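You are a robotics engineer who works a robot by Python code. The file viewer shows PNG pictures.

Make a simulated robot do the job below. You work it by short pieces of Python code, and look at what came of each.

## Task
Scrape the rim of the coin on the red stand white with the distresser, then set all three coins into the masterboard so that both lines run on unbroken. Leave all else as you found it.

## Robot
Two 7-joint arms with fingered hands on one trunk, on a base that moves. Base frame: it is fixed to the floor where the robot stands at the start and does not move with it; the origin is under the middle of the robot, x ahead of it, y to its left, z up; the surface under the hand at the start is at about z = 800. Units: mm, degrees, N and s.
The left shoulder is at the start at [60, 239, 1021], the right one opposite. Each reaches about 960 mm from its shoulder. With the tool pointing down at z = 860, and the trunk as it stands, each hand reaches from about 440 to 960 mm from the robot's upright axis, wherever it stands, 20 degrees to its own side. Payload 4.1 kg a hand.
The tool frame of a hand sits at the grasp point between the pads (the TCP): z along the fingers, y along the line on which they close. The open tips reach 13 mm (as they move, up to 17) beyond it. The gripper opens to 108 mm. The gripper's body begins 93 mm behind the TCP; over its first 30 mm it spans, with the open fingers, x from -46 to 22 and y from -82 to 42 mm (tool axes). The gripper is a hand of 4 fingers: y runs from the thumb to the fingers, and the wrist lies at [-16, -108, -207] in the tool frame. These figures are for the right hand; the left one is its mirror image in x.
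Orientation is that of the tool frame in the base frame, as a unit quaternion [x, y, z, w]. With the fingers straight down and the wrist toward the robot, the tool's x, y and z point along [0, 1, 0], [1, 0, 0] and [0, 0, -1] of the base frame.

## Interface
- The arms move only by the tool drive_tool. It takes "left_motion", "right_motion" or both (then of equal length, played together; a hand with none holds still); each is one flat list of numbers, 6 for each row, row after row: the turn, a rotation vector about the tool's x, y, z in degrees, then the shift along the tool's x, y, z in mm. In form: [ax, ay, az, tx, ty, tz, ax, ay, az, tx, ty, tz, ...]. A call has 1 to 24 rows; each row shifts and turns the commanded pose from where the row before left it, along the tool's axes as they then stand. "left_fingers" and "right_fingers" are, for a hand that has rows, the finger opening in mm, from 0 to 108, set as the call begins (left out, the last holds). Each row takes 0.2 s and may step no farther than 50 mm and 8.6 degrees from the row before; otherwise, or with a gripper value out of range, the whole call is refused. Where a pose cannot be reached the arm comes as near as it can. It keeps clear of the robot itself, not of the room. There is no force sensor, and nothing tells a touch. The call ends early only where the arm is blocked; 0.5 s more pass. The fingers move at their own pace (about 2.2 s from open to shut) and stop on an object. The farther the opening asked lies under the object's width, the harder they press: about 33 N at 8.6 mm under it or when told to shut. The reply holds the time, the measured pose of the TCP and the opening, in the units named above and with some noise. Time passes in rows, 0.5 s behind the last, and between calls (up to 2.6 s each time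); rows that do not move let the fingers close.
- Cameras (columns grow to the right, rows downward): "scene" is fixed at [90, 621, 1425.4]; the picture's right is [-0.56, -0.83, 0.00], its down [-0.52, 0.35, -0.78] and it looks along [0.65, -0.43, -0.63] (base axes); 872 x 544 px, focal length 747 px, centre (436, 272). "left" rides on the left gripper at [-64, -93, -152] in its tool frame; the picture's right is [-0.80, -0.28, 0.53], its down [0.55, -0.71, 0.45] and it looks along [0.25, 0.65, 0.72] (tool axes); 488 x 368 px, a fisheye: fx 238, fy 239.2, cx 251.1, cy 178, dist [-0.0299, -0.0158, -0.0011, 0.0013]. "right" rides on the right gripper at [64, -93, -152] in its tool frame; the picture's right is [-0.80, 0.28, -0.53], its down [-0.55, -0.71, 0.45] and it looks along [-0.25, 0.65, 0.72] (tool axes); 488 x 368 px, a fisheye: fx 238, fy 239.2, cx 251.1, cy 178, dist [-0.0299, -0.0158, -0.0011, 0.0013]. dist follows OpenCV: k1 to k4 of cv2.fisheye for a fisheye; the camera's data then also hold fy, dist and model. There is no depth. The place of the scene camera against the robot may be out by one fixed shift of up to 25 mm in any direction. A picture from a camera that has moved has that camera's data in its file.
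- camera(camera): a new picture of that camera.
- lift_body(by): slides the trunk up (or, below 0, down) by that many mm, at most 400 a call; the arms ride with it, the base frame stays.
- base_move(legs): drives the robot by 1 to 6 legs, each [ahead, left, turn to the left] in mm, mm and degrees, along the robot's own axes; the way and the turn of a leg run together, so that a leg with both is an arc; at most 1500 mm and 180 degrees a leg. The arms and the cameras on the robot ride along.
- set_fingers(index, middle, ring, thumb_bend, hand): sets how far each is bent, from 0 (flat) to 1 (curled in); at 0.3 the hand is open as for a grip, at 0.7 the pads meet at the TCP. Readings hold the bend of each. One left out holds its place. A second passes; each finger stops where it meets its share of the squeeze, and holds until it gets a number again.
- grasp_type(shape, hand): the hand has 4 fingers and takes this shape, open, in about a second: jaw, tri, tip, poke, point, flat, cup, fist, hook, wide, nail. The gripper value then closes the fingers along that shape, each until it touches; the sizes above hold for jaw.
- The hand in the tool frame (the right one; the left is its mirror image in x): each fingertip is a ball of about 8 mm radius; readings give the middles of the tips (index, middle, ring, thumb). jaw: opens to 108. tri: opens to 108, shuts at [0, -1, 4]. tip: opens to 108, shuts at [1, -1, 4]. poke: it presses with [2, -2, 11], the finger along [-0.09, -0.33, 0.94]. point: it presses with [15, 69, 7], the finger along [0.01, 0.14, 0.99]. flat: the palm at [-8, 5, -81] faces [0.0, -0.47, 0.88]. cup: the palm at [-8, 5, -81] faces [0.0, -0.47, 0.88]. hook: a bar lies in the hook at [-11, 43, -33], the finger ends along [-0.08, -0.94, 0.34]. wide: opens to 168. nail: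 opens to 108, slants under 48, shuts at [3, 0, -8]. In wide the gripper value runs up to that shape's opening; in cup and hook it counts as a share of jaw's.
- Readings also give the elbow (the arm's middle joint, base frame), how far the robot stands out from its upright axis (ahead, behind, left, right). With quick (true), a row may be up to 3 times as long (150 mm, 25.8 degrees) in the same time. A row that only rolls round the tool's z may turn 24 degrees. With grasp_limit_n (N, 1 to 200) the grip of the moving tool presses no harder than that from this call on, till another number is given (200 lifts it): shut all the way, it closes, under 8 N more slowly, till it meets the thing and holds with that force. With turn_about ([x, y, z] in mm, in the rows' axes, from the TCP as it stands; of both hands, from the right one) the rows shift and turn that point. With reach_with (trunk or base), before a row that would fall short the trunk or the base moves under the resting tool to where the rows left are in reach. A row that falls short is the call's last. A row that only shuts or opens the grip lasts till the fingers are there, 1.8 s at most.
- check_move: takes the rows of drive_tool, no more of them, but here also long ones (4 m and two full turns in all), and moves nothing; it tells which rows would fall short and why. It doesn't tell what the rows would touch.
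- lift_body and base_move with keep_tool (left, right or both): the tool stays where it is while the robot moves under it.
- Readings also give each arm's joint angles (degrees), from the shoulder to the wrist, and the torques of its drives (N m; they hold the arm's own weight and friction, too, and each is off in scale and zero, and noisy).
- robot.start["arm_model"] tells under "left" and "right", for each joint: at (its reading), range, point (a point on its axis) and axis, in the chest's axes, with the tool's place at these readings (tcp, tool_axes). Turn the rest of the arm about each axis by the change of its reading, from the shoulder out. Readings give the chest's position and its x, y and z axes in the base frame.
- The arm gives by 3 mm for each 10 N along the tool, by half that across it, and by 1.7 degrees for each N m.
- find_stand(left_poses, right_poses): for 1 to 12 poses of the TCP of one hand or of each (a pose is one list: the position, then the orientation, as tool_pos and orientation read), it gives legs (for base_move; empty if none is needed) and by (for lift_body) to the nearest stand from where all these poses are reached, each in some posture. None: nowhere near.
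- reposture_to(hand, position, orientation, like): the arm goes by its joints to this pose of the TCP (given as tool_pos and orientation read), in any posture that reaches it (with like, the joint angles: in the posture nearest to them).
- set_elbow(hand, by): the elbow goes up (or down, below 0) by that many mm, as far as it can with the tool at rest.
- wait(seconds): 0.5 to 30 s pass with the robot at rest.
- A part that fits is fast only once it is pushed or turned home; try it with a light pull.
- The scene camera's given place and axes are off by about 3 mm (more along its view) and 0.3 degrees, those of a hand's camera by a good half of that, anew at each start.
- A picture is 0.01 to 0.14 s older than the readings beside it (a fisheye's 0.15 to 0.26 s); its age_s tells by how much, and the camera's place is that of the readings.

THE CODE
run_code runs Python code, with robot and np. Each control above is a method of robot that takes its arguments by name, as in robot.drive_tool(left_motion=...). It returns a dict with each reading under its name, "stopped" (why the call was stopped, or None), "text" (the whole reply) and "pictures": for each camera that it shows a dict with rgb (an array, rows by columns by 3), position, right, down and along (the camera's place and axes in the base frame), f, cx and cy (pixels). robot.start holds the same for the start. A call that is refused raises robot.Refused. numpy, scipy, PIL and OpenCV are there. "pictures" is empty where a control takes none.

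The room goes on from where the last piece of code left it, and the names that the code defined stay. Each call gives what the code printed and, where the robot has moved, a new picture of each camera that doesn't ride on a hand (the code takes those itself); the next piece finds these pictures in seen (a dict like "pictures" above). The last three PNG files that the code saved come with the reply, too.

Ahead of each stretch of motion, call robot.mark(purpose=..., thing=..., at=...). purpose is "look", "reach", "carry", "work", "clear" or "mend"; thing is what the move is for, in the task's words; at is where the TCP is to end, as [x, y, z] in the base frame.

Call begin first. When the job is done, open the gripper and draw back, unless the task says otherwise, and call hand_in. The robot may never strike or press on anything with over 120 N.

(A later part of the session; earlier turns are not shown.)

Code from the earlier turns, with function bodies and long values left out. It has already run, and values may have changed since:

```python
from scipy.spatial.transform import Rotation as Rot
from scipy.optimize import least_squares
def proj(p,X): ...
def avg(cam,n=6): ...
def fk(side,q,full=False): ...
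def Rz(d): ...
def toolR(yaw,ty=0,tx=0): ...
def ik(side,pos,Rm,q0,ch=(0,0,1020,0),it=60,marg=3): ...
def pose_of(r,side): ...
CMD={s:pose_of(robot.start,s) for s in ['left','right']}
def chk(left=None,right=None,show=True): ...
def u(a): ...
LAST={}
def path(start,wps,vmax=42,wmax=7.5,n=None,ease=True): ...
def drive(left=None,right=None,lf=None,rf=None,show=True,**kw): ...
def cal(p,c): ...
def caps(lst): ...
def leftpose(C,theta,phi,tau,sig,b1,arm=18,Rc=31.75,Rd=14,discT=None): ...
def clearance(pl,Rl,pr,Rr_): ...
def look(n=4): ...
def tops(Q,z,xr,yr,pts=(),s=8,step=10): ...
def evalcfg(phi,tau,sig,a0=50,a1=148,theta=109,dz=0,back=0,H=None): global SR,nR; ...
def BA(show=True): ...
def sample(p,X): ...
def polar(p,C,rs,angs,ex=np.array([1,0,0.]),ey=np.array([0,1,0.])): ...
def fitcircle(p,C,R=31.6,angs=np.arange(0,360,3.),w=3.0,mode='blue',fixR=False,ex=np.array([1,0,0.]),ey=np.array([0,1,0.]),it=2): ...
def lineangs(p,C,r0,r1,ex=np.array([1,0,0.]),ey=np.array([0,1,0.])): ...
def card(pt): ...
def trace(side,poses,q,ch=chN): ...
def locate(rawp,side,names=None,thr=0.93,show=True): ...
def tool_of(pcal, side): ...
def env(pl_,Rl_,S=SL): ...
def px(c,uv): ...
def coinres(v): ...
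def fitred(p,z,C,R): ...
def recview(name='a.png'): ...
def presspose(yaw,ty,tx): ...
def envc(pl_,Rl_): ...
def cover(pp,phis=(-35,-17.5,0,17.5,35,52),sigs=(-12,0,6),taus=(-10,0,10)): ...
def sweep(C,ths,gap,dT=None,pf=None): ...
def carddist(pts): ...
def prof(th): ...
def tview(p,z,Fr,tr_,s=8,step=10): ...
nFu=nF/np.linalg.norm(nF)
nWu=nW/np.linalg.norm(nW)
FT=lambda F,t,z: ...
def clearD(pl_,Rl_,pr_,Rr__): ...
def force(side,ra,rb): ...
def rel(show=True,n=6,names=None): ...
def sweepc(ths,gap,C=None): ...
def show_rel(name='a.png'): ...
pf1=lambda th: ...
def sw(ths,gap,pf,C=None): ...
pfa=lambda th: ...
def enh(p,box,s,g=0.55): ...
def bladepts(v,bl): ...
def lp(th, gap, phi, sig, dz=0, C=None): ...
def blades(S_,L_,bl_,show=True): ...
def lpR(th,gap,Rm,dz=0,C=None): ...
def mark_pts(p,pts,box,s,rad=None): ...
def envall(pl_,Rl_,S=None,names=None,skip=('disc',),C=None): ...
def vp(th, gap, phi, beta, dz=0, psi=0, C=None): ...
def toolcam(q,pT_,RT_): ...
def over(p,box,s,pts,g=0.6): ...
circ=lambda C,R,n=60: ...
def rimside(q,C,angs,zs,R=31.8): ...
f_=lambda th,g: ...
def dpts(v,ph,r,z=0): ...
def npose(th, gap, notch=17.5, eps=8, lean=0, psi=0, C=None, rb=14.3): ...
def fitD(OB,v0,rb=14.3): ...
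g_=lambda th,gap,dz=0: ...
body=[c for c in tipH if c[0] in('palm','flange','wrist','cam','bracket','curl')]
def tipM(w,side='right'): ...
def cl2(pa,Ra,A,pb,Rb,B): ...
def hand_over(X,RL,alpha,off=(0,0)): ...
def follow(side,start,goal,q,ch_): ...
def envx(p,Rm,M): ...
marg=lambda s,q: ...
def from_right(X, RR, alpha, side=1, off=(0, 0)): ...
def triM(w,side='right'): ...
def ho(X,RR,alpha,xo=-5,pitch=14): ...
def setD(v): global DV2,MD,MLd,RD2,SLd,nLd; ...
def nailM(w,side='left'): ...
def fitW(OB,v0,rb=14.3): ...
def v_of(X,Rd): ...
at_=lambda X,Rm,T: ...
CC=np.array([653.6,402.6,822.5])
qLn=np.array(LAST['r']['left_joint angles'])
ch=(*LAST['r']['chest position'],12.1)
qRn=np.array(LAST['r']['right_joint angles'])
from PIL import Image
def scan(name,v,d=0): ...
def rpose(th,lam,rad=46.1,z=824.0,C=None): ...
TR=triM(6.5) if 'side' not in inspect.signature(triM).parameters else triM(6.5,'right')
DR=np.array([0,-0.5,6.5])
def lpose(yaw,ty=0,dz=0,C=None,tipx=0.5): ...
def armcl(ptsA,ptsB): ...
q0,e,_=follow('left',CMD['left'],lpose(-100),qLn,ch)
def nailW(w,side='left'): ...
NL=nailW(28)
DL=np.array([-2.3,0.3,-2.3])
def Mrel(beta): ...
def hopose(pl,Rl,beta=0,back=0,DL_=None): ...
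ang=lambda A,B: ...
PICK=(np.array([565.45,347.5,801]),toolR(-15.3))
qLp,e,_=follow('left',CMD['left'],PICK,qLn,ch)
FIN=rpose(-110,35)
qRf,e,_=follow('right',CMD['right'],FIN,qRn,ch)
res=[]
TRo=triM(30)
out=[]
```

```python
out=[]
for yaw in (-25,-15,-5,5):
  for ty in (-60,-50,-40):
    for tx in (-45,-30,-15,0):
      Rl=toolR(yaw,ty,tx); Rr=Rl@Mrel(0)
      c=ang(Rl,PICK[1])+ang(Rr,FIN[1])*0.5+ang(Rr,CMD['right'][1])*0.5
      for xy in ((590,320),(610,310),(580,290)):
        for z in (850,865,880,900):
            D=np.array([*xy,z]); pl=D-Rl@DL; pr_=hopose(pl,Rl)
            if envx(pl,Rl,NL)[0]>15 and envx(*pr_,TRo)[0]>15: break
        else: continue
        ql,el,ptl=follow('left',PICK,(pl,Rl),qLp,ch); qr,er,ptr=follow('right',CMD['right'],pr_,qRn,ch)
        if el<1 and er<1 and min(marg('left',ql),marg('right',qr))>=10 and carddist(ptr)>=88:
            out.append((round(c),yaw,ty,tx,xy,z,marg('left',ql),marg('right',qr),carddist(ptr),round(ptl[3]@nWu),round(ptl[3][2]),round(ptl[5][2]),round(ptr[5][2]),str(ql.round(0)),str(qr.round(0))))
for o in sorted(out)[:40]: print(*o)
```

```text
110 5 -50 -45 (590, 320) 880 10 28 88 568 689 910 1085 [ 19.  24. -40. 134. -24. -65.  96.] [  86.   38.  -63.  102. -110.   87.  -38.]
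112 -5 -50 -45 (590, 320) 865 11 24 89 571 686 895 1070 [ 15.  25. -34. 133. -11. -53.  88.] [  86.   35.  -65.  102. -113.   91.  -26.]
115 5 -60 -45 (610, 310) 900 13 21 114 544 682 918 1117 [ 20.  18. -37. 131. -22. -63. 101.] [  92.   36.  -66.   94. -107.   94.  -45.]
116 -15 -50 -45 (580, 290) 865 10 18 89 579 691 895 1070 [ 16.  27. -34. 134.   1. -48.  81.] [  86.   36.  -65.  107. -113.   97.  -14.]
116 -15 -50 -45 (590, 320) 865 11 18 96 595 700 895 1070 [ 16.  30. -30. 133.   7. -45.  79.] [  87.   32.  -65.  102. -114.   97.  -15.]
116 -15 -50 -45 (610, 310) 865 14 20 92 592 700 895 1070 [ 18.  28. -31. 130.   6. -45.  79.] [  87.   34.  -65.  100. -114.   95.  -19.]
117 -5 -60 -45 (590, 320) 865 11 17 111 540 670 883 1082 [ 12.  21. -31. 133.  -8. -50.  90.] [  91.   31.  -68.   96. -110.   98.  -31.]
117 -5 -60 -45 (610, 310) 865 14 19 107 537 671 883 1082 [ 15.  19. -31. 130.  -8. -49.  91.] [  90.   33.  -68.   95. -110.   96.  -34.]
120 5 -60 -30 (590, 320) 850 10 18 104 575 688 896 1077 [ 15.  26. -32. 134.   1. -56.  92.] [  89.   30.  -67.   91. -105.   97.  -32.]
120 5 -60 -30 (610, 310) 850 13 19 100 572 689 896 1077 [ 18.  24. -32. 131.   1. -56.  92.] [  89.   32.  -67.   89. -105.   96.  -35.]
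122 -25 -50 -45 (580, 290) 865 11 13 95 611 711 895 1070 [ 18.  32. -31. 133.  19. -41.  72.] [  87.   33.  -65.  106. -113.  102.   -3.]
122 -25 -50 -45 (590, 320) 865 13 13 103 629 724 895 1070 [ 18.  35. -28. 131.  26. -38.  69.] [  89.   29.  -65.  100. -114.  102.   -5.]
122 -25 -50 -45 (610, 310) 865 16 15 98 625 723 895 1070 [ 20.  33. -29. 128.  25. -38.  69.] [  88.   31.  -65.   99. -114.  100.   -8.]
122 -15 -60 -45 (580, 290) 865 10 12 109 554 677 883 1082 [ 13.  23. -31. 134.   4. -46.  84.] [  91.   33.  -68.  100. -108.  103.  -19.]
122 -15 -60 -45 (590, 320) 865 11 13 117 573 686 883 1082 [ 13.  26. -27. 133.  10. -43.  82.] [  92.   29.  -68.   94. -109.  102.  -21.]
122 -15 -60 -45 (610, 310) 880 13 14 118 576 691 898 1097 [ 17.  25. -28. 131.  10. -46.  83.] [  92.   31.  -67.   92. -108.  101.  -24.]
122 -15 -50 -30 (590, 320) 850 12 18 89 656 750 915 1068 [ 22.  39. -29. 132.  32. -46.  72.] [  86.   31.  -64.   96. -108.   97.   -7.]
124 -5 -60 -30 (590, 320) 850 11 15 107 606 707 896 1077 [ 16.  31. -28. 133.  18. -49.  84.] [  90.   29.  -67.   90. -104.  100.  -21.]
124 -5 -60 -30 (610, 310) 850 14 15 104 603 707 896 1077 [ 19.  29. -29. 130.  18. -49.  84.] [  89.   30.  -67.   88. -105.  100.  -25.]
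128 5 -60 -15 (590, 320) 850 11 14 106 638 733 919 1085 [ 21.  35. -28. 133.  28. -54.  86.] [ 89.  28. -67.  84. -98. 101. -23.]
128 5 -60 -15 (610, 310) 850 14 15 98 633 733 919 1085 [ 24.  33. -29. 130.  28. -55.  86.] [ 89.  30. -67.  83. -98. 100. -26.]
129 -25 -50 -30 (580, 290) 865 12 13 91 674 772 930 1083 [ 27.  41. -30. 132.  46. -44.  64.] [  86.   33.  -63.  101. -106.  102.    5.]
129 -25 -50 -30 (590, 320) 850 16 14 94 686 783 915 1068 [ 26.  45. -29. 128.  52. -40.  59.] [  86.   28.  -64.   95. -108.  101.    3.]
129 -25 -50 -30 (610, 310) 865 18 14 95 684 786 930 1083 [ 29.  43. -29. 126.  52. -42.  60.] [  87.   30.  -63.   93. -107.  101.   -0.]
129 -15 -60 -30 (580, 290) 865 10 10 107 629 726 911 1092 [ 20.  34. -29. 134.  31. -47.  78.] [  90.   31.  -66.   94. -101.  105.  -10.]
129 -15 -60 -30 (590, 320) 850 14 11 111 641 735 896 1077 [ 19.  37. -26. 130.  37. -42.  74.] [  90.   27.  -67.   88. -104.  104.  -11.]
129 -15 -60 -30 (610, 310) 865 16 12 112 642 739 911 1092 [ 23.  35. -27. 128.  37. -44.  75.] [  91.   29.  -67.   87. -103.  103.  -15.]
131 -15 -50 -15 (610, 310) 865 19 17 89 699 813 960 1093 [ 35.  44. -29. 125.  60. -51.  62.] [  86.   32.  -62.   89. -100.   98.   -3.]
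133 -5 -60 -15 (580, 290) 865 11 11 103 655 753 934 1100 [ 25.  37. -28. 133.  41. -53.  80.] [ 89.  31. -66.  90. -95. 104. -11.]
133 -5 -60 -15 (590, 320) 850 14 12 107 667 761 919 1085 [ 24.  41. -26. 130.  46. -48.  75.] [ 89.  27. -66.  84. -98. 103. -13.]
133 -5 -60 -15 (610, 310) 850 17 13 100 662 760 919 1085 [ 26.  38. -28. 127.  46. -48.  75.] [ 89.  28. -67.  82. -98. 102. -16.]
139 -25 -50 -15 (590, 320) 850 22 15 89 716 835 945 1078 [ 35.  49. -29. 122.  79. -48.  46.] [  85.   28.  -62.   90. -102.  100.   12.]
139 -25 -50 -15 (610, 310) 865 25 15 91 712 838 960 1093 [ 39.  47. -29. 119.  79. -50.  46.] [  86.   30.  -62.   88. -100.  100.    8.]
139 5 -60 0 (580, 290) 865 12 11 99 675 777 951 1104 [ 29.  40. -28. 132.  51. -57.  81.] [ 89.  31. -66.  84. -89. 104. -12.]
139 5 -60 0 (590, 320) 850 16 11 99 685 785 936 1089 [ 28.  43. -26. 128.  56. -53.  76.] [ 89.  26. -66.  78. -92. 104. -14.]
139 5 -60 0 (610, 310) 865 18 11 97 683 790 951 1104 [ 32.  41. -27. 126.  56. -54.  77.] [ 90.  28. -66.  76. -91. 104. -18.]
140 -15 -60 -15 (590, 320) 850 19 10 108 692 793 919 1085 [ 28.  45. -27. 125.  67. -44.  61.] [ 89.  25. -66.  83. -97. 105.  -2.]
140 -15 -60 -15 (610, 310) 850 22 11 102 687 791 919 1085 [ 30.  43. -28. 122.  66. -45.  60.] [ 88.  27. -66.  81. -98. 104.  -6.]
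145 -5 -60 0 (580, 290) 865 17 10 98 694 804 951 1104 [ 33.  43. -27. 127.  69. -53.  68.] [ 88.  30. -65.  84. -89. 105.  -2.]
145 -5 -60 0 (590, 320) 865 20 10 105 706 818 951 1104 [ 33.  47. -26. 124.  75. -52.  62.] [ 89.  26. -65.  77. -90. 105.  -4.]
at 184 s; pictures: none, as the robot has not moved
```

```python
def tabdist(pts):
    P_=np.vstack([np.linspace(pts[2],pts[3],8),np.linspace(pts[3],pts[4],4),np.linspace(pts[4],pts[5],10)])
    F=P_@nFu; t=P_@nWu; edge=np.interp(t,[515,635],[166,303])
    top=np.where((t>540)&(F>290),815,np.where(t<415,832,800))
    return round(np.hypot(np.maximum(edge-F,0)*0.8,np.maximum(P_[:,2]-top,0)).min())
def walld(pts): return round(868-(pts[2:6]@nWu).max())
for nm,s,q in (('Lnow','left',qLn),('Rnow','right',qRn),('Lpick','left',qLp)):
    T,A,pts,axs=fk(s,q,True); pts=pts@Rz(ch[3]).T+np.array(ch[:3]); print(nm,pts.round(0).tolist(),tabdist(pts),walld(pts),carddist(pts))
out=[]
import itertools,time
t0=time.time()
for yaw,ty,tx in itertools.product((-60,-45,-30,-15,0),(-45,-30,-15,0),(-45,-30,-15,0,15)):
      Rl=toolR(yaw,ty,tx); Rr=Rl@Mrel(0)
      c=ang(Rl,PICK[1])+ang(Rr,FIN[1])*0.5+ang(Rr,CMD['right'][1])*0.5
      for xy in ((600,340),(570,300),(620,400),(560,370)):
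       zs=[z for z in (850,870,890,910) if envx(np.array([*xy,z])-Rl@DL,Rl,NL)[0]>15 and envx(*hopose(np.array([*xy,z])-Rl@DL,Rl),TRo)[0]>15]
       if not zs: continue
       for z in (zs[0],950):
        D=np.array([*xy,z]); pl=D-Rl@DL; pr_=hopose(pl,Rl)
        qr,er,ptr=follow('right',CMD['right'],pr_,qRn,ch)
        if er>1 or marg('right',qr)<6 or carddist(ptr)<85: continue
        ql,el,ptl=follow('left',PICK,(pl,Rl),qLp,ch)
        if el<1 and marg('left',ql)>=6 and tabdist(ptl)>85 and walld(ptl)>90:
            out.append((round(c),yaw,ty,tx,xy,z,marg('left',ql),marg('right',qr),'card',carddist(ptr),'tab',tabdist(ptl),tabdist(ptr),'wall',walld(ptl),round(ptl[3][2]),str(ql.round(0)),str(qr.round(0))))
print(time.time()-t0)
for o in sorted(out)[:40]: print(*o)
```

```text
Lnow [[72.0, 310.0, 1018.0], [75.0, 383.0, 1029.0], [150.0, 464.0, 995.0], [347.0, 636.0, 929.0], [435.0, 585.0, 970.0], [621.0, 458.0, 1034.0], [609.0, 419.0, 997.0]] 173 158 388
Rnow [[141.0, -14.0, 1018.0], [176.0, -74.0, 1042.0], [281.0, -104.0, 1076.0], [532.0, -144.0, 1166.0], [505.0, -38.0, 1182.0], [351.0, 133.0, 1144.0], [385.0, 145.0, 1103.0]] 244 637 156
Lpick [[72.0, 310.0, 1018.0], [73.0, 383.0, 1027.0], [132.0, 474.0, 988.0], [296.0, 668.0, 898.0], [354.0, 577.0, 918.0], [465.0, 392.0, 1008.0], [497.0, 383.0, 964.0]] 154 142 359
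8.511546850204468
108 0 -30 -45 (620, 400) 950 8 39 card 87 tab 129 205 wall 183 790 [ 31.  42. -31. 136.   1. -66.  82.] [  85.   33.  -56.   95. -115.   76.  -32.]
108 0 -30 -30 (620, 400) 950 9 35 card 92 tab 179 206 wall 145 850 [ 38.  50. -28. 135.  27. -69.  79.] [  86.   32.  -55.   89. -106.   80.  -26.]
109 0 -45 -45 (620, 400) 950 9 28 card 126 tab 111 221 wall 211 756 [ 27.  37. -26. 135.   2. -62.  89.] [  93.   29.  -60.   86. -109.   87.  -38.]
111 -15 -30 -45 (600, 340) 950 6 27 card 90 tab 125 210 wall 187 786 [ 31.  41. -31. 138.  12. -58.  74.] [  86.   38.  -56.  108. -119.   88.   -9.]
111 -15 -30 -45 (620, 400) 950 11 29 card 103 tab 163 210 wall 168 803 [ 28.  47. -24. 133.  22. -49.  69.] [  88.   30.  -58.   97. -121.   86.  -13.]
112 -15 -30 -30 (600, 340) 950 8 27 card 89 tab 174 209 wall 148 850 [ 40.  49. -29. 136.  38. -62.  70.] [  86.   37.  -55.  103. -110.   88.   -3.]
112 -15 -30 -30 (620, 400) 950 14 28 card 104 tab 197 209 wall 132 870 [ 37.  55. -24. 130.  47. -54.  62.] [  88.   29.  -56.   91. -112.   87.   -6.]
112 0 -30 -15 (620, 400) 950 14 32 card 95 tab 208 206 wall 125 903 [ 46.  55. -27. 130.  52. -71.  73.] [ 86.  30. -55.  82. -97.  83. -20.]
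113 0 -45 -30 (620, 400) 870 13 28 card 102 tab 119 205 wall 197 765 [ 23.  42. -26. 131.  21. -53.  80.] [  87.   25.  -62.   82. -108.   87.  -29.]
113 0 -45 -30 (620, 400) 950 10 24 card 133 tab 167 221 wall 165 813 [ 32.  46. -22. 134.  29. -62.  84.] [  94.   27.  -60.   79. -102.   91.  -31.]
114 -15 -45 -45 (600, 340) 950 7 19 card 123 tab 109 224 wall 212 757 [ 27.  37. -26. 137.  15. -55.  81.] [  93.   33.  -61.   98. -110.   96.  -17.]
114 -15 -45 -45 (620, 400) 870 16 24 card 110 tab 99 207 wall 222 738 [ 17.  39. -23. 128.  20. -38.  71.] [  89.   24.  -64.   88. -119.   91.  -19.]
114 -15 -45 -45 (620, 400) 950 12 21 card 142 tab 151 224 wall 188 776 [ 25.  42. -20. 132.  26. -48.  76.] [  96.   25.  -61.   85. -112.   94.  -22.]
117 -15 -30 -15 (560, 370) 950 8 26 card 97 tab 235 208 wall 116 914 [ 43.  60. -24. 136.  66. -64.  63.] [  87.   31.  -54.  100. -103.   89.   10.]
117 -15 -30 -15 (600, 340) 950 14 27 card 87 tab 201 207 wall 130 905 [ 49.  52. -28. 130.  62. -67.  63.] [  85.   36.  -54.   98. -101.   88.    4.]
117 -15 -30 -15 (620, 400) 950 20 28 card 103 tab 224 207 wall 117 922 [ 47.  58. -26. 124.  71. -62.  53.] [  88.   28.  -55.   86. -104.   87.    0.]
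119 -30 -30 -45 (560, 370) 850 10 15 card 85 tab 112 169 wall 182 784 [ 15.  51. -28. 134.  32. -28.  53.] [  82.   23.  -64.  110. -133.  100.   14.]
119 -30 -30 -45 (600, 340) 950 10 16 card 107 tab 159 214 wall 163 813 [ 31.  47. -26. 134.  37. -43.  59.] [  90.   32.  -58.  107. -122.   99.    7.]
119 -30 -30 -45 (620, 400) 870 19 21 card 94 tab 120 183 wall 159 814 [ 24.  52. -28. 125.  45. -26.  47.] [  84.   22.  -62.   97. -132.   94.    5.]
119 -30 -30 -45 (620, 400) 950 16 19 card 124 tab 177 215 wall 142 844 [ 30.  54. -22. 128.  51. -35.  50.] [  92.   25.  -59.   95. -125.   96.    3.]
119 -15 -45 -30 (560, 370) 850 8 19 card 97 tab 128 198 wall 183 781 [ 17.  49. -25. 136.  37. -43.  68.] [  86.   25.  -63.   96. -112.   96.   -1.]
119 -15 -45 -30 (600, 340) 950 9 17 card 123 tab 164 222 wall 162 820 [ 34.  46. -24. 135.  42. -56.  75.] [  93.   32.  -59.   92. -102.   98.   -9.]
119 -15 -45 -30 (620, 400) 870 18 22 card 112 tab 134 206 wall 163 807 [ 26.  50. -24. 126.  48. -41.  63.] [  88.   22.  -62.   82. -111.   93.  -12.]
119 -15 -45 -30 (620, 400) 950 16 19 card 144 tab 183 223 wall 143 845 [ 33.  52. -20. 128.  53. -49.  67.] [  96.   24.  -60.   79. -105.   96.  -14.]
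119 0 -45 -15 (560, 370) 850 6 23 card 88 tab 147 192 wall 169 799 [ 23.  50. -26. 138.  39. -57.  78.] [  84.   27.  -62.   91. -102.   92.  -11.]
119 0 -45 -15 (600, 340) 950 9 19 card 116 tab 173 220 wall 151 849 [ 40.  47. -25. 135.  46. -68.  84.] [ 92.  33. -59.  85. -93.  96. -19.]
119 0 -45 -15 (620, 400) 870 17 24 card 101 tab 152 204 wall 154 825 [ 30.  50. -25. 127.  48. -54.  72.] [  87.   23.  -61.   75. -101.   91.  -22.]
119 0 -45 -15 (620, 400) 950 15 20 card 136 tab 196 221 wall 134 869 [ 38.  53. -21. 129.  55. -61.  76.] [ 94.  24. -59.  72. -95.  95. -23.]
120 -30 -15 -30 (620, 400) 950 17 26 card 86 tab 223 190 wall 114 919 [ 43.  61. -28. 127.  64. -47.  37.] [  83.   27.  -54.  102. -130.   89.   18.]
120 0 -30 0 (560, 370) 950 11 30 card 87 tab 238 204 wall 116 936 [ 50.  58. -26. 133.  71. -78.  73.] [ 85.  33. -54.  91. -89.  85.  -3.]
120 0 -30 0 (620, 400) 950 23 30 card 90 tab 230 205 wall 119 943 [ 54.  56. -28. 121.  73. -75.  64.] [ 86.  28. -54.  76. -89.  85. -14.]
122 -30 -30 -30 (560, 370) 950 9 15 card 118 tab 224 214 wall 120 892 [ 35.  61. -22. 135.  66. -47.  50.] [  91.   26.  -56.  103. -114.  100.   21.]
122 -30 -30 -30 (570, 300) 950 7 16 card 97 tab 181 212 wall 143 861 [ 41.  50. -28. 137.  53. -55.  59.] [  87.   37.  -55.  112. -111.   99.   20.]
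122 -30 -30 -30 (600, 340) 950 14 18 card 102 tab 192 212 wall 132 878 [ 41.  53. -26. 130.  62. -50.  51.] [  88.   32.  -56.  103. -114.   97.   15.]
122 -30 -30 -30 (620, 400) 870 22 23 card 89 tab 152 176 wall 128 874 [ 34.  58. -30. 122.  70. -37.  35.] [  83.   23.  -59.   93. -125.   92.   12.]
122 -30 -30 -30 (620, 400) 950 21 20 card 120 tab 212 212 wall 118 904 [ 41.  59. -24. 123.  75. -45.  39.] [  91.   24.  -57.   91. -117.   95.   11.]
122 -30 -15 -45 (620, 400) 950 15 23 card 91 tab 186 196 wall 133 861 [ 32.  57. -26. 129.  43. -35.  44.] [  84.   26.  -57.  106. -139.   92.   12.]
123 -30 -45 -45 (560, 370) 850 12 11 card 114 tab 103 205 wall 194 770 [ 13.  48. -25. 132.  42. -27.  57.] [  88.   20.  -66.   98. -119.  104.    6.]
123 -30 -45 -45 (560, 370) 950 6 9 card 156 tab 179 228 wall 166 802 [ 22.  50. -17. 138.  47. -39.  65.] [  98.   23.  -62.   95. -110.  106.    3.]
123 -30 -45 -45 (600, 340) 870 15 13 card 104 tab 93 208 wall 201 760 [ 21.  42. -27. 129.  39. -33.  60.] [  88.   27.  -64.   98. -118.  102.    1.]
at 184 s; pictures: none, as the robot has not moved
```

```python
DC=np.array([565.45,347.5,803.3]); RP=toolR(-15.3)
PICKp=DC-RP@DL; print(PICKp)
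pl_=path(CMD['left'],[(PICKp+[0,0,24],RP)],wmax=8)
print(len(pl_),min((cl2(*p,tipM(60,'left'),*CMD['right'],tipM(100)) for p in pl_),key=lambda x:x[0]),min((envx(*p,tipM(60,'left')) for p in pl_),key=lambda x:x[0]))
c=chk(left=pl_)
robot.mark(purpose='reach',thing='distresser',at=PICKp.round(1).tolist())
r=drive(left=pl_,lf=40)
p,Rm=pose_of(r,'left')
for t_ in (r['left_fingertips'][0],r['left_fingertips'][3]): print(p+Rm@np.array(t_))
```

```text
[565.8 349.8 801. ]
14 (np.float64(77.6), 'index', 'index') (np.float64(13.5), 'table', 'index')
every row is in reach
left fingertips at the last pose, as now bent (base frame): [[607.0, 339.0, 821.0], [565.0, 360.0, 876.0], [567.0, 378.0, 885.0], [526.0, 366.0, 823.0]]
t 189.9 stopped None chest [40.0, 136.6, 1017.6]
left [567.9 349.4 825.2] err [ 2.1 -0.4  0.2] rot [ 0.   0.  -0.1] w 40.1 tips [[-1.0, 27.1, -9.0], [9.0, -3.9, -50.9], [26.8, -8.1, -58.6], [0.4, -27.8, -9.0]] bend [0.63, 0.93, 0.95, 0.29] 
   q [53.8, 49.0, -47.8, 134.0, 48.8, -87.7, 55.8] tau [18.74, 7.17, 10.76, 1.8, -1.42, 0.28, 0.09]
[593.8 341.3 834.2]
[541.2 357.2 834.2]
at 190 s; pictures: scene
```

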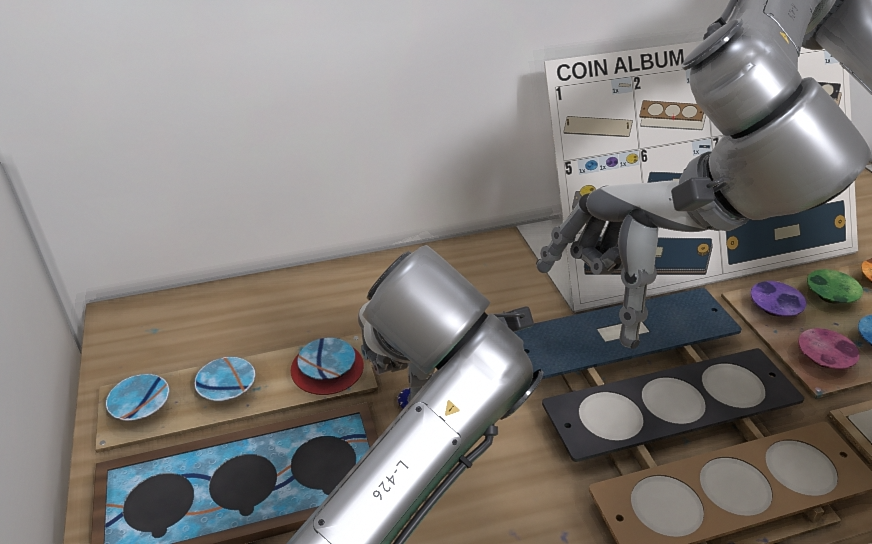

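```python
raw={c:avg(c,2) for c in ('left','right')}; Q={c:locate(raw[c],c) for c in raw}
pT,RT=tool_of(Q['left'],'left'); print(pT, pose_of(LAST['r'],'left')[0], np.degrees(Rot.from_matrix(RT@RP.T).as_rotvec()))
tips=[pT+RT@np.array(t_) for t_ in (r['left_fingertips'][0],r['left_fingertips'][3])]; print(tips)
cir=lambda c,R,n=36:np.array([c+R*u(a) for a in np.linspace(0,360,n,endpoint=False)])
ims=[]
for c in ('left','right'):
    uv=proj(Q[c],DC+[0,0,15])[0].astype(int); box=(uv[0]-55,uv[1]-55,uv[0]+55,uv[1]+55)
    ims.append(over(Q[c],box,7,[(cir(DC+[0,0,3.2],14.5),(0,255,0)),(np.array(tips),(255,0,0))]))
Image.fromarray(np.hstack(ims)).save('a.png')
```

```text
left n 7 rms 0.13 corr [ 1.  -0.8 -1.   0.  -0.1  0. ]
right n 6 rms 0.19 corr [-0.4 -0.   1.3 -0.   0.1 -0.1]
[566.6 349.2 824.6] [567.9 349.4 825.2] [0.1 0.1 0.1]
[array([592.5, 341.1, 833.6]), array([539.9, 356.9, 833.6])]
at 193 s; pictures: a.png
```

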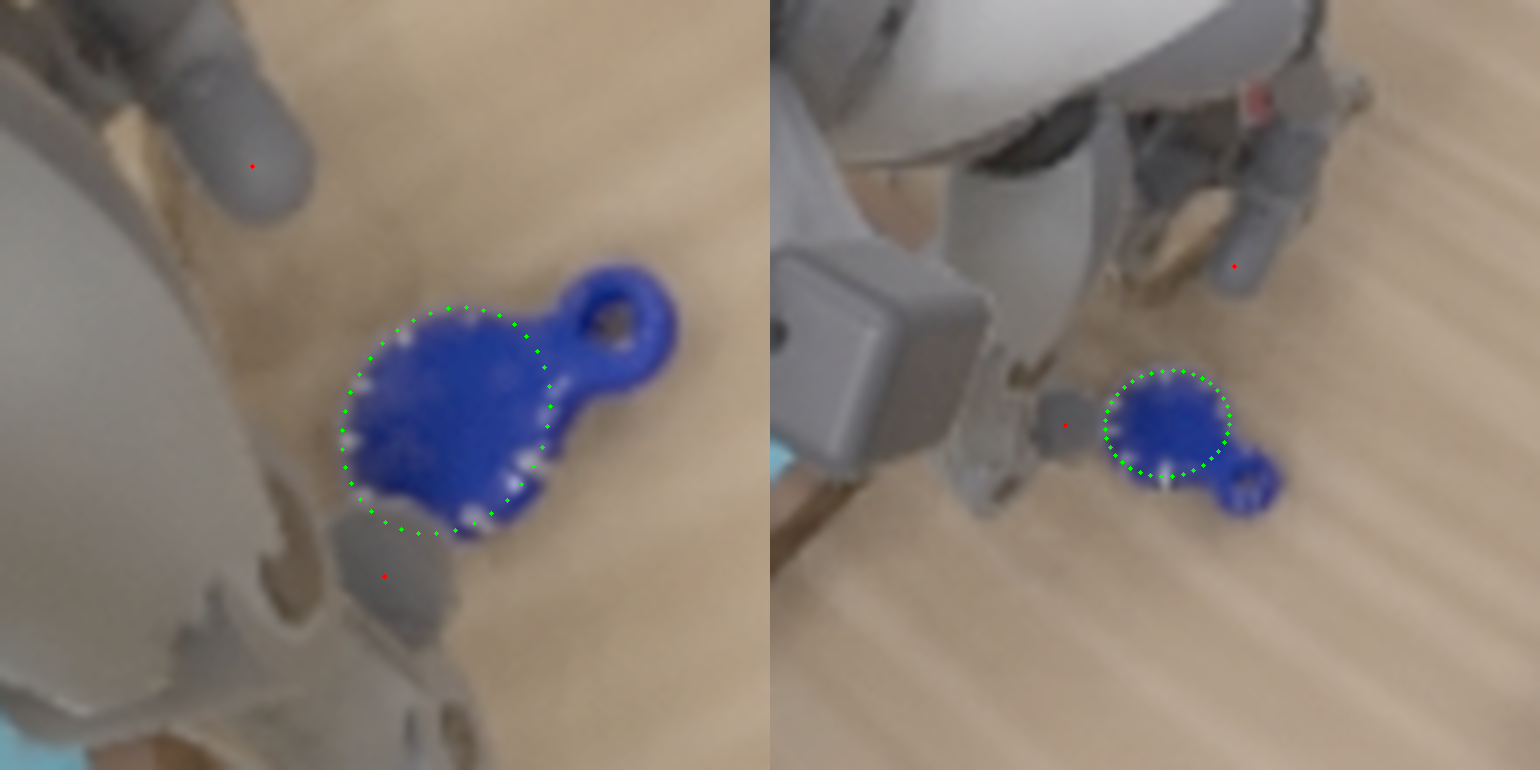

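```python
r0=LAST['r']
g=np.array([564.9,349.2,800.3])
r=drive(left=[(g+[0,0,14],RP),(g+[0,0,6],RP),(g+[0,0,2],RP),(g,RP)])
print(force('left',r0,r))
```

```text
t 196.6 stopped None chest [39.9, 136.6, 1017.6]
left [566.4 349.2 800.4] err [1.5 0.  0.1] rot [ 0.   0.  -0.1] w 40.6 tips [[-1.0, 27.1, -9.0], [9.0, -3.9, -50.9], [26.8, -8.1, -58.6], [0.4, -27.8, -9.0]] bend [0.63, 0.93, 0.95, 0.29] 
   q [51.2, 48.5, -49.5, 133.5, 45.3, -86.0, 55.4] tau [19.05, 6.86, 9.98, 1.35, -1.15, 0.29, 0.15]
[ 0.3 -0.8 -1.5]
at 197 s; pictures: scene
```

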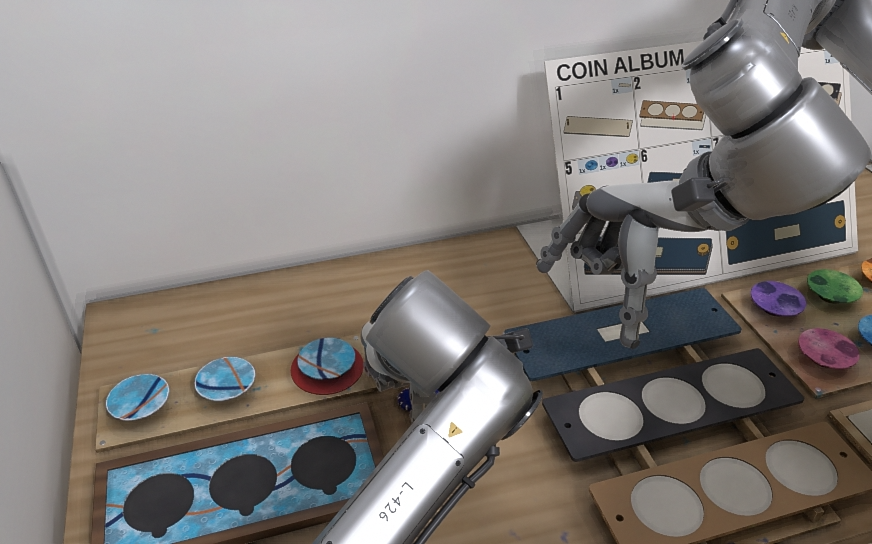

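```python
g=np.array([564.9,349.2,799.0])
r=drive(left=[(g,RP)]); print(force('left',r0,r))
r=drive(left=[(g,RP)]*5,lf=0,grasp_limit_n=5); print(force('left',r0,r))
raw={c:avg(c,1) for c in ('left','right')}; Q={c:cal(raw[c],c) for c in raw}
ims=[]
for c in ('left','right'):
    uv=proj(Q[c],DC+[0,0,5])[0].astype(int); box=(uv[0]-45,uv[1]-45,uv[0]+45,uv[1]+45)
    ims.append(over(Q[c],box,8,[(cir(DC+[0,0,3.2],14.5),(0,255,0))]))
Image.fromarray(np.hstack(ims)).save('a.png')
```

```text
t 199.4 stopped None chest [40.6, 135.8, 1017.2]
left [566.8 348.9 800.7] err [ 1.9 -0.3  1.7] rot [-0.1 -0.2 -0.1] w 39.5 tips [[-0.8, 27.9, -8.4], [9.0, -3.9, -50.9], [26.8, -8.1, -58.6], [0.4, -27.8, -9.0]] bend [0.62, 0.93, 0.95, 0.29] 
   q [51.1, 48.5, -49.5, 133.5, 45.1, -85.8, 55.3] tau [16.97, 8.11, 9.28, 0.61, -1.09, 0.22, 0.08]
[ 2.1 -0.7 -4.7]
t 201.2 stopped None chest [41.0, 135.9, 1017.2]
left [566.2 349.6 799.1] err [1.3 0.4 0.1] rot [-0.1 -0.1  0. ] w 27.5 tips [[-2.0, 22.2, -8.4], [8.5, -4.4, -57.5], [27.3, -7.1, -64.5], [-0.5, -20.2, -8.8]] bend [0.69, 0.97, 0.98, 0.3] 
   q [51.1, 48.5, -49.6, 133.4, 45.1, -85.9, 55.3] tau [17.28, 7.06, 9.51, 2.15, -0.69, 0.15, 0.1]
[-2.  -0.7 -2.4]
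at 202 s; pictures: scene, a.png
```

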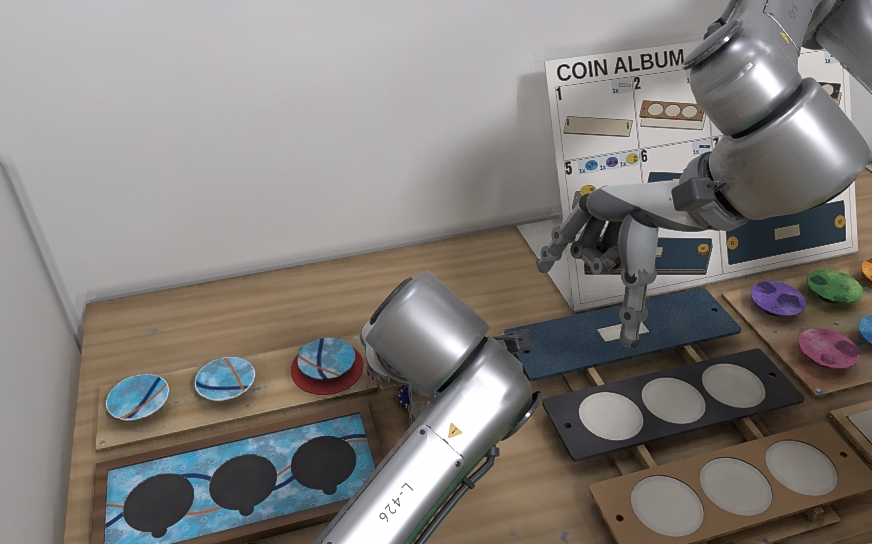

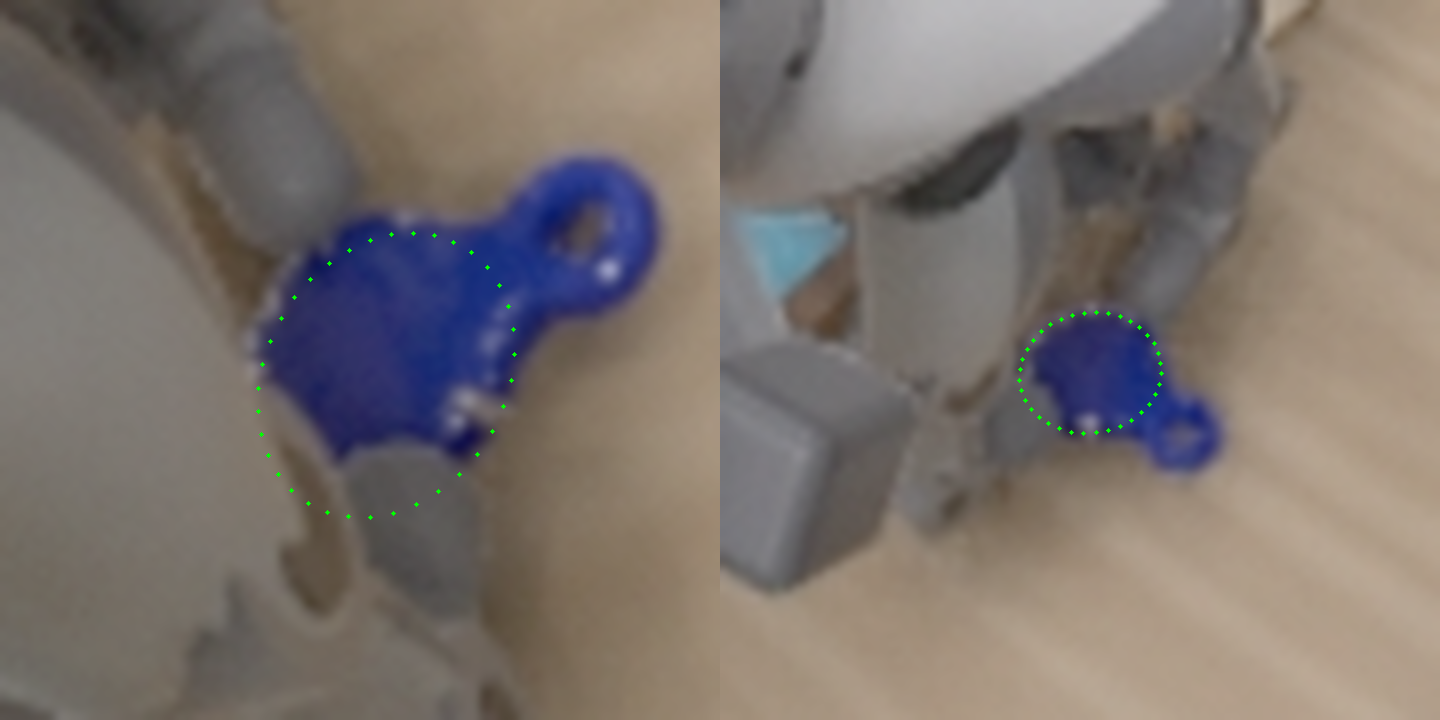

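```python
robot.mark(purpose='carry',thing='distresser',at=[590,345,885])
r=drive(left=[(g+[0,0,dz],RP) for dz in (4,11,19,27)])
raw={c:avg(c,2) for c in ('left','right')}; Q={c:locate(raw[c],c) for c in raw}
pT,RT=tool_of(Q['left'],'left'); print(pT)
Dw=pT+RT@np.array([-1.2,1,-5])
ims=[]
for c in ('left','right'):
    uv=proj(Q[c],Dw)[0].astype(int); box=(uv[0]-40,uv[1]-40,uv[0]+40,uv[1]+40)
    ims.append(over(Q[c],box,9,[(cir(Dw+[0,0,3.2],14.5),(0,255,0))]))
Image.fromarray(np.hstack(ims)).save('a.png')
```

```text
t 204.0 stopped None chest [40.1, 136.6, 1017.8]
left [566.4 349.4 825.7] err [ 1.5  0.2 -0.3] rot [-0.1  0.1 -0.1] w 27.2 tips [[-2.0, 22.2, -8.4], [9.0, -3.0, -61.5], [26.9, -6.0, -68.6], [-0.5, -20.2, -8.8]] bend [0.68, 1.0, 1.0, 0.3] 
   q [54.1, 49.6, -48.3, 134.2, 49.0, -87.2, 56.4] tau [19.49, 7.4, 11.04, 1.13, -1.26, 0.17, 0.25]
left n 6 rms 0.1 corr [ 1.5 -0.1 -0.2 -0.1  0.   0.1]
right n 6 rms 0.19 corr [-0.4 -0.1  1.3 -0.   0.1 -0.1]
[565.2 349.4 825.3]
at 206 s; pictures: scene, a.png
```

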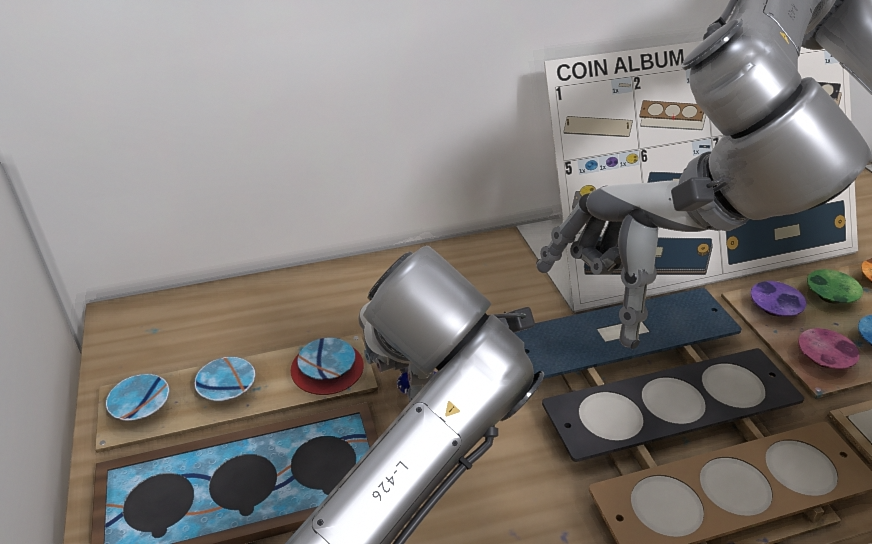

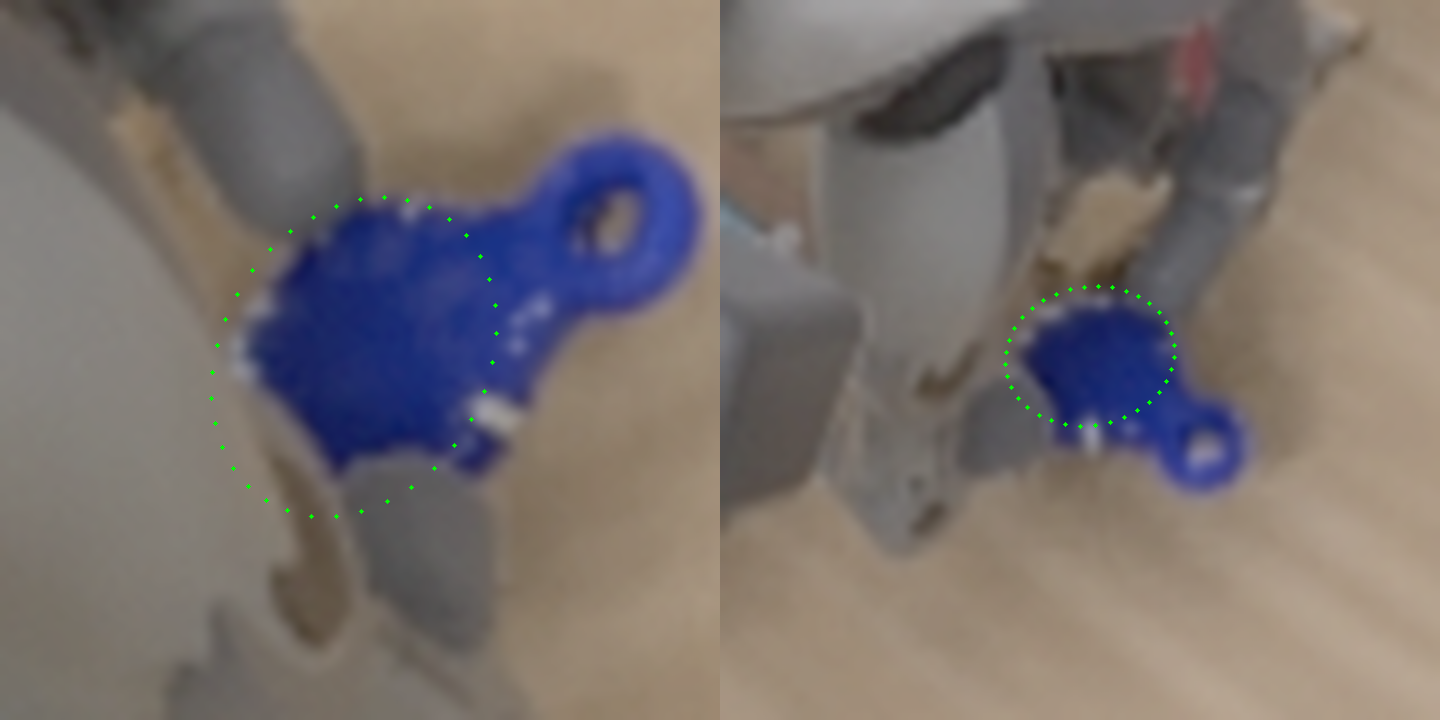

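```python
def uvof(c,px,s=9,h=40,Dw_=None,Q_=None):
    uv=proj((Q_ or Q)[c],Dw if Dw_ is None else Dw_)[0].astype(int); return np.array(px,float)/s-0.5+uv-h
# tool model in its own frame: x to nose, z to top face
def tpt(kind,a=0):
    if kind=='ring': return np.array([-25,0,1.5])
    if kind=='blade': return np.array([13.3*np.cos(np.radians(a)),13.3*np.sin(np.radians(a)),2.6])
def tool_pts(v,P): return v[:3]+Rot.from_rotvec(np.radians(v[3:6])).apply(P)
def fitT(obs,v0,frame,prior=None):
    p_,R_=frame
    def res(v):
        o=[(proj(q,p_+R_@tool_pts(v,P))[0]-uv)/w for q,P,uv,w in obs]
        return np.r_[np.concatenate(o),(v-v0)/(np.array([5,5,5,30,30,30]) if prior is None else np.array(prior))]
    s=least_squares(res,np.array(v0,float)); print('fit',s.x.round(1),'res',s.fun[:-6].round(1)); return s.x
# frame: left tool frame turned so that z is up out of the top face (x nose, y=-y_L)
FL=np.diag([1.,-1,-1])
obs=[(Q['left'],tpt('ring'),uvof('left',(614,224)),0.4),(Q['right'],tpt('ring'),uvof('right',(482,447)),0.4),
     (Q['left'],tpt('blade',122.5),uvof('left',(488,410)),0.5),(Q['right'],tpt('blade',122.5),uvof('right',(371,431)),0.5),
     (Q['left'],tpt('blade',-122.5),uvof('left',(408,210)),0.7),
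     (Q['left'],tpt('blade',-17.5),uvof('left',(262,308)),0.9),(Q['left'],tpt('blade',17.5),uvof('left',(240,358)),0.9),
     (Q['right'],tpt('blade',-17.5),uvof('right',(380,301)),0.7),(Q['right'],tpt('blade',17.5),uvof('right',(330,313)),0.7)]
vL=fitT(obs,[-1.2,-1,5,0,0,0],(pT,RT@FL))
def outline():
    P=[[15*np.cos(a),15*np.sin(a),0] for a in np.radians(np.arange(-150,151,10))]+[[-25+7.5*np.cos(a),7.5*np.sin(a),0] for a in np.radians(np.arange(50,311,20))]
    return np.array(P)
BL8=np.array([tpt('blade',a) for a in np.arange(-122.5,123,35)])
W=lambda v,P,fr:fr[0]+tool_pts(v,P)@fr[1].T
ims=[]
for c in ('left','right'):
    uv=proj(Q[c],Dw)[0].astype(int); box=(uv[0]-40,uv[1]-40,uv[0]+40,uv[1]+40)
    ims.append(over(Q[c],box,9,[(W(vL,outline(),(pT,RT@FL)),(0,255,0)),(W(vL,BL8,(pT,RT@FL)),(255,0,0))]))
Image.fromarray(np.hstack(ims)).save('a.png')
```

```text
fit [ -2.4  -8.2   0.2 -27.1   6.9 -14.9] res [ 1.   1.3  0.3  1.  -2.4  0.7  1.2 -0.2 -1.9 -6.  -2.2  0.6  3.9  4.5 -0.7 -1.2  2.3  2.3]
at 206 s; pictures: a.png
```

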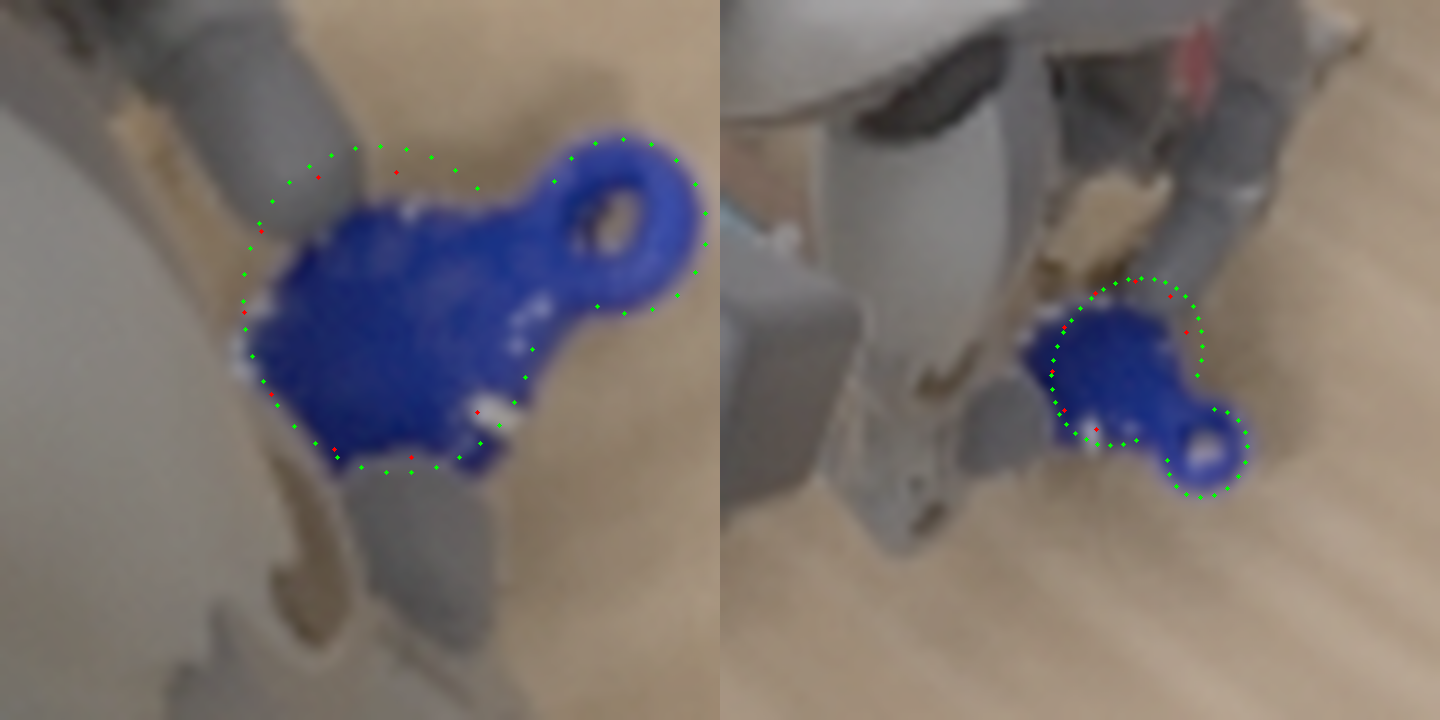

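```python
obs=[(Q['left'],tpt('ring'),uvof('left',(614,224)),0.4),(Q['right'],tpt('ring'),uvof('right',(482,447)),0.4),
     (Q['left'],tpt('blade',122.5),uvof('left',(488,410)),0.5),(Q['right'],tpt('blade',122.5),uvof('right',(371,431)),0.5),
     (Q['left'],tpt('blade',-122.5),uvof('left',(408,210)),0.7),
     (Q['left'],tpt('blade',-52.5),uvof('left',(262,308)),0.9),(Q['left'],tpt('blade',-17.5),uvof('left',(240,358)),0.9),
     (Q['right'],tpt('blade',-52.5),uvof('right',(380,301)),0.7),(Q['right'],tpt('blade',-17.5),uvof('right',(330,313)),0.7),(Q['right'],tpt('blade',17.5),uvof('right',(305,338)),0.9)]
vL=fitT(obs,[-1.2,-1,5,0,0,0],(pT,RT@FL))
ims=[]
for c in ('left','right'):
    uv=proj(Q[c],Dw)[0].astype(int); box=(uv[0]-40,uv[1]-40,uv[0]+40,uv[1]+40)
    ims.append(over(Q[c],box,9,[(W(vL,outline(),(pT,RT@FL)),(0,255,0)),(W(vL,BL8,(pT,RT@FL)),(255,0,0))]))
Image.fromarray(np.hstack(ims)).save('a.png')
```

```text
fit [-1.1 -2.7  1.6  1.5 -6.3  0.4] res [ 1.7 -1.2  2.7  1.  -2.1  1.6 -0.7 -0.2 -1.2  1.  -0.2 -0.8 -0.4  2.9  0.5 -0.3  1.5 -0.8  0.5 -0.1]
at 206 s; pictures: a.png
```

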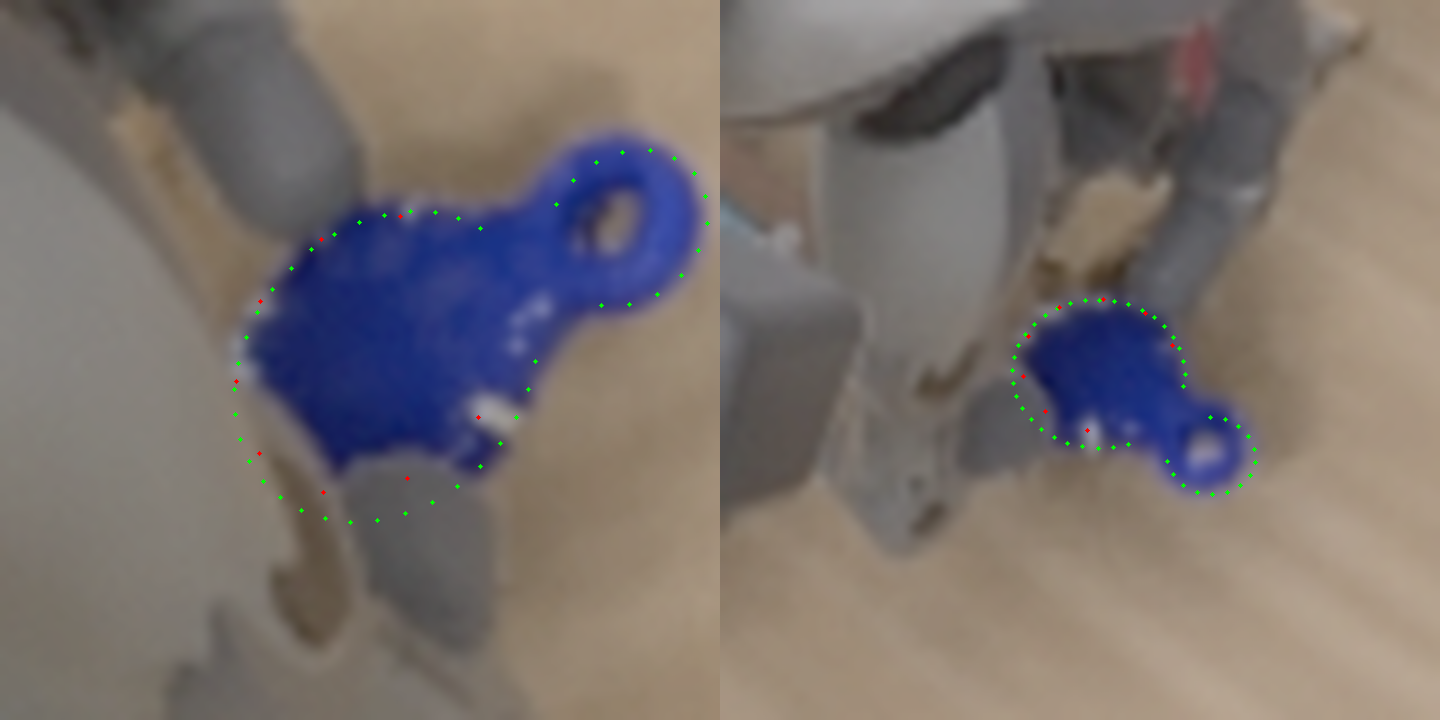

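```python
DL=np.array([-1.2,1.5,-3.5])
Rh=toolR(-15,-42,-22); Dh=np.array([595,348,885.]); Lh=(Dh-Rh@DL,Rh); Rpre=hopose(*Lh,back=55)
qLn=np.array(LAST['r']['left_joint angles']); qRn=np.array(LAST['r']['right_joint angles'])
def sim2(PL,PR,ML_,MR_,ql=None,qr=None):
    ql=np.array(LAST['r']['left_joint angles']) if ql is None else ql; qr=np.array(LAST['r']['right_joint angles']) if qr is None else qr
    n=max(len(PL),len(PR)); PL=list(PL)+[PL[-1]]*(n-len(PL)); PR=list(PR)+[PR[-1]]*(n-len(PR))
    for i,(a,b) in enumerate(zip(PL,PR)):
        ql,el,ptl=ik('left',*a,ql,ch); qr,er,ptr=ik('right',*b,qr,ch)
        c=cl2(*a,ML_,*b,MR_); eL_=envx(*a,ML_); eR_=envx(*b,MR_)
        print(i,'e',round(el),round(er),'m',marg('left',ql),marg('right',qr),'hh',c[0],c[1],c[2],'env',eL_[0],eL_[1],eR_[0],eR_[1],'card',carddist(ptr),'tab',tabdist(ptl),'wall',walld(ptl),'arms',round(armcl(ptl,ptr)))
    return ql,qr
n=14
PLh=path(CMD['left'],[Lh],n=n); PRh=path(CMD['right'],[Rpre],n=n)
print(ang(CMD['left'][1],Rh),ang(CMD['right'][1],Rpre[1]),Rpre[0])
sim2(PLh,PRh,NL,triM(50)); c=chk(PLh,PRh)
```

```text
47.23346711691426 80.90468761497382 [583.3 303.5 925.8]
0 e 0 0 m 10 13 hh 75.7 cam thumb env 28.4 table 101.9 album card 151 tab 172 wall 139 arms 296
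1 e 0 0 m 10 15 hh 74.2 cam thumb env 31.4 table 98.9 album card 147 tab 173 wall 138 arms 295
2 e 0 0 m 10 17 hh 72.7 cam thumb env 35.4 table 94.9 album card 141 tab 174 wall 137 arms 293
3 e 0 0 m 10 17 hh 72.2 cam thumb env 39.3 table 90.8 album card 135 tab 174 wall 136 arms 292
4 e 0 0 m 10 16 hh 72.9 cam thumb env 43.3 table 86.9 album card 130 tab 174 wall 136 arms 292
5 e 0 0 m 10 16 hh 74.7 cam thumb env 47.2 table 82.9 album card 125 tab 173 wall 137 arms 293
6 e 0 0 m 11 17 hh 77.8 cam thumb env 51.1 table 79.1 album card 121 tab 171 wall 138 arms 294
7 e 0 0 m 11 17 hh 81.4 thumb thumb env 55.0 table 75.3 album card 116 tab 169 wall 141 arms 296
8 e 0 0 m 11 17 hh 73.5 thumb thumb env 57.0 coinR 71.7 album card 112 tab 166 wall 143 arms 299
9 e 0 0 m 11 17 hh 66.5 thumb thumb env 58.9 coinR 68.4 album card 108 tab 163 wall 147 arms 302
10 e 0 0 m 12 18 hh 60.8 thumb thumb env 60.4 coinR 66.2 album card 104 tab 160 wall 151 arms 306
11 e 0 0 m 12 19 hh 56.7 thumb thumb env 61.8 coinR 65.5 album card 100 tab 155 wall 156 arms 310
12 e 0 0 m 12 19 hh 53.0 thumb thumb env 62.8 coinR 64.6 album card 97 tab 152 wall 160 arms 314
13 e 0 0 m 13 19 hh 50.7 thumb thumb env 63.2 coinR 63.9 album card 96 tab 150 wall 162 arms 316
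every row is in reach
left fingertips at the last pose, as now bent (base frame): [[614.0, 351.0, 894.0], [582.0, 397.0, 917.0], [582.0, 414.0, 909.0], [574.0, 353.0, 882.0]]
right fingertips at the last pose, as now bent (base frame): [[595.0, 262.0, 883.0], [562.0, 268.0, 961.0], [544.0, 264.0, 965.0], [564.0, 346.0, 966.0]]
at 208 s; pictures: scene
```

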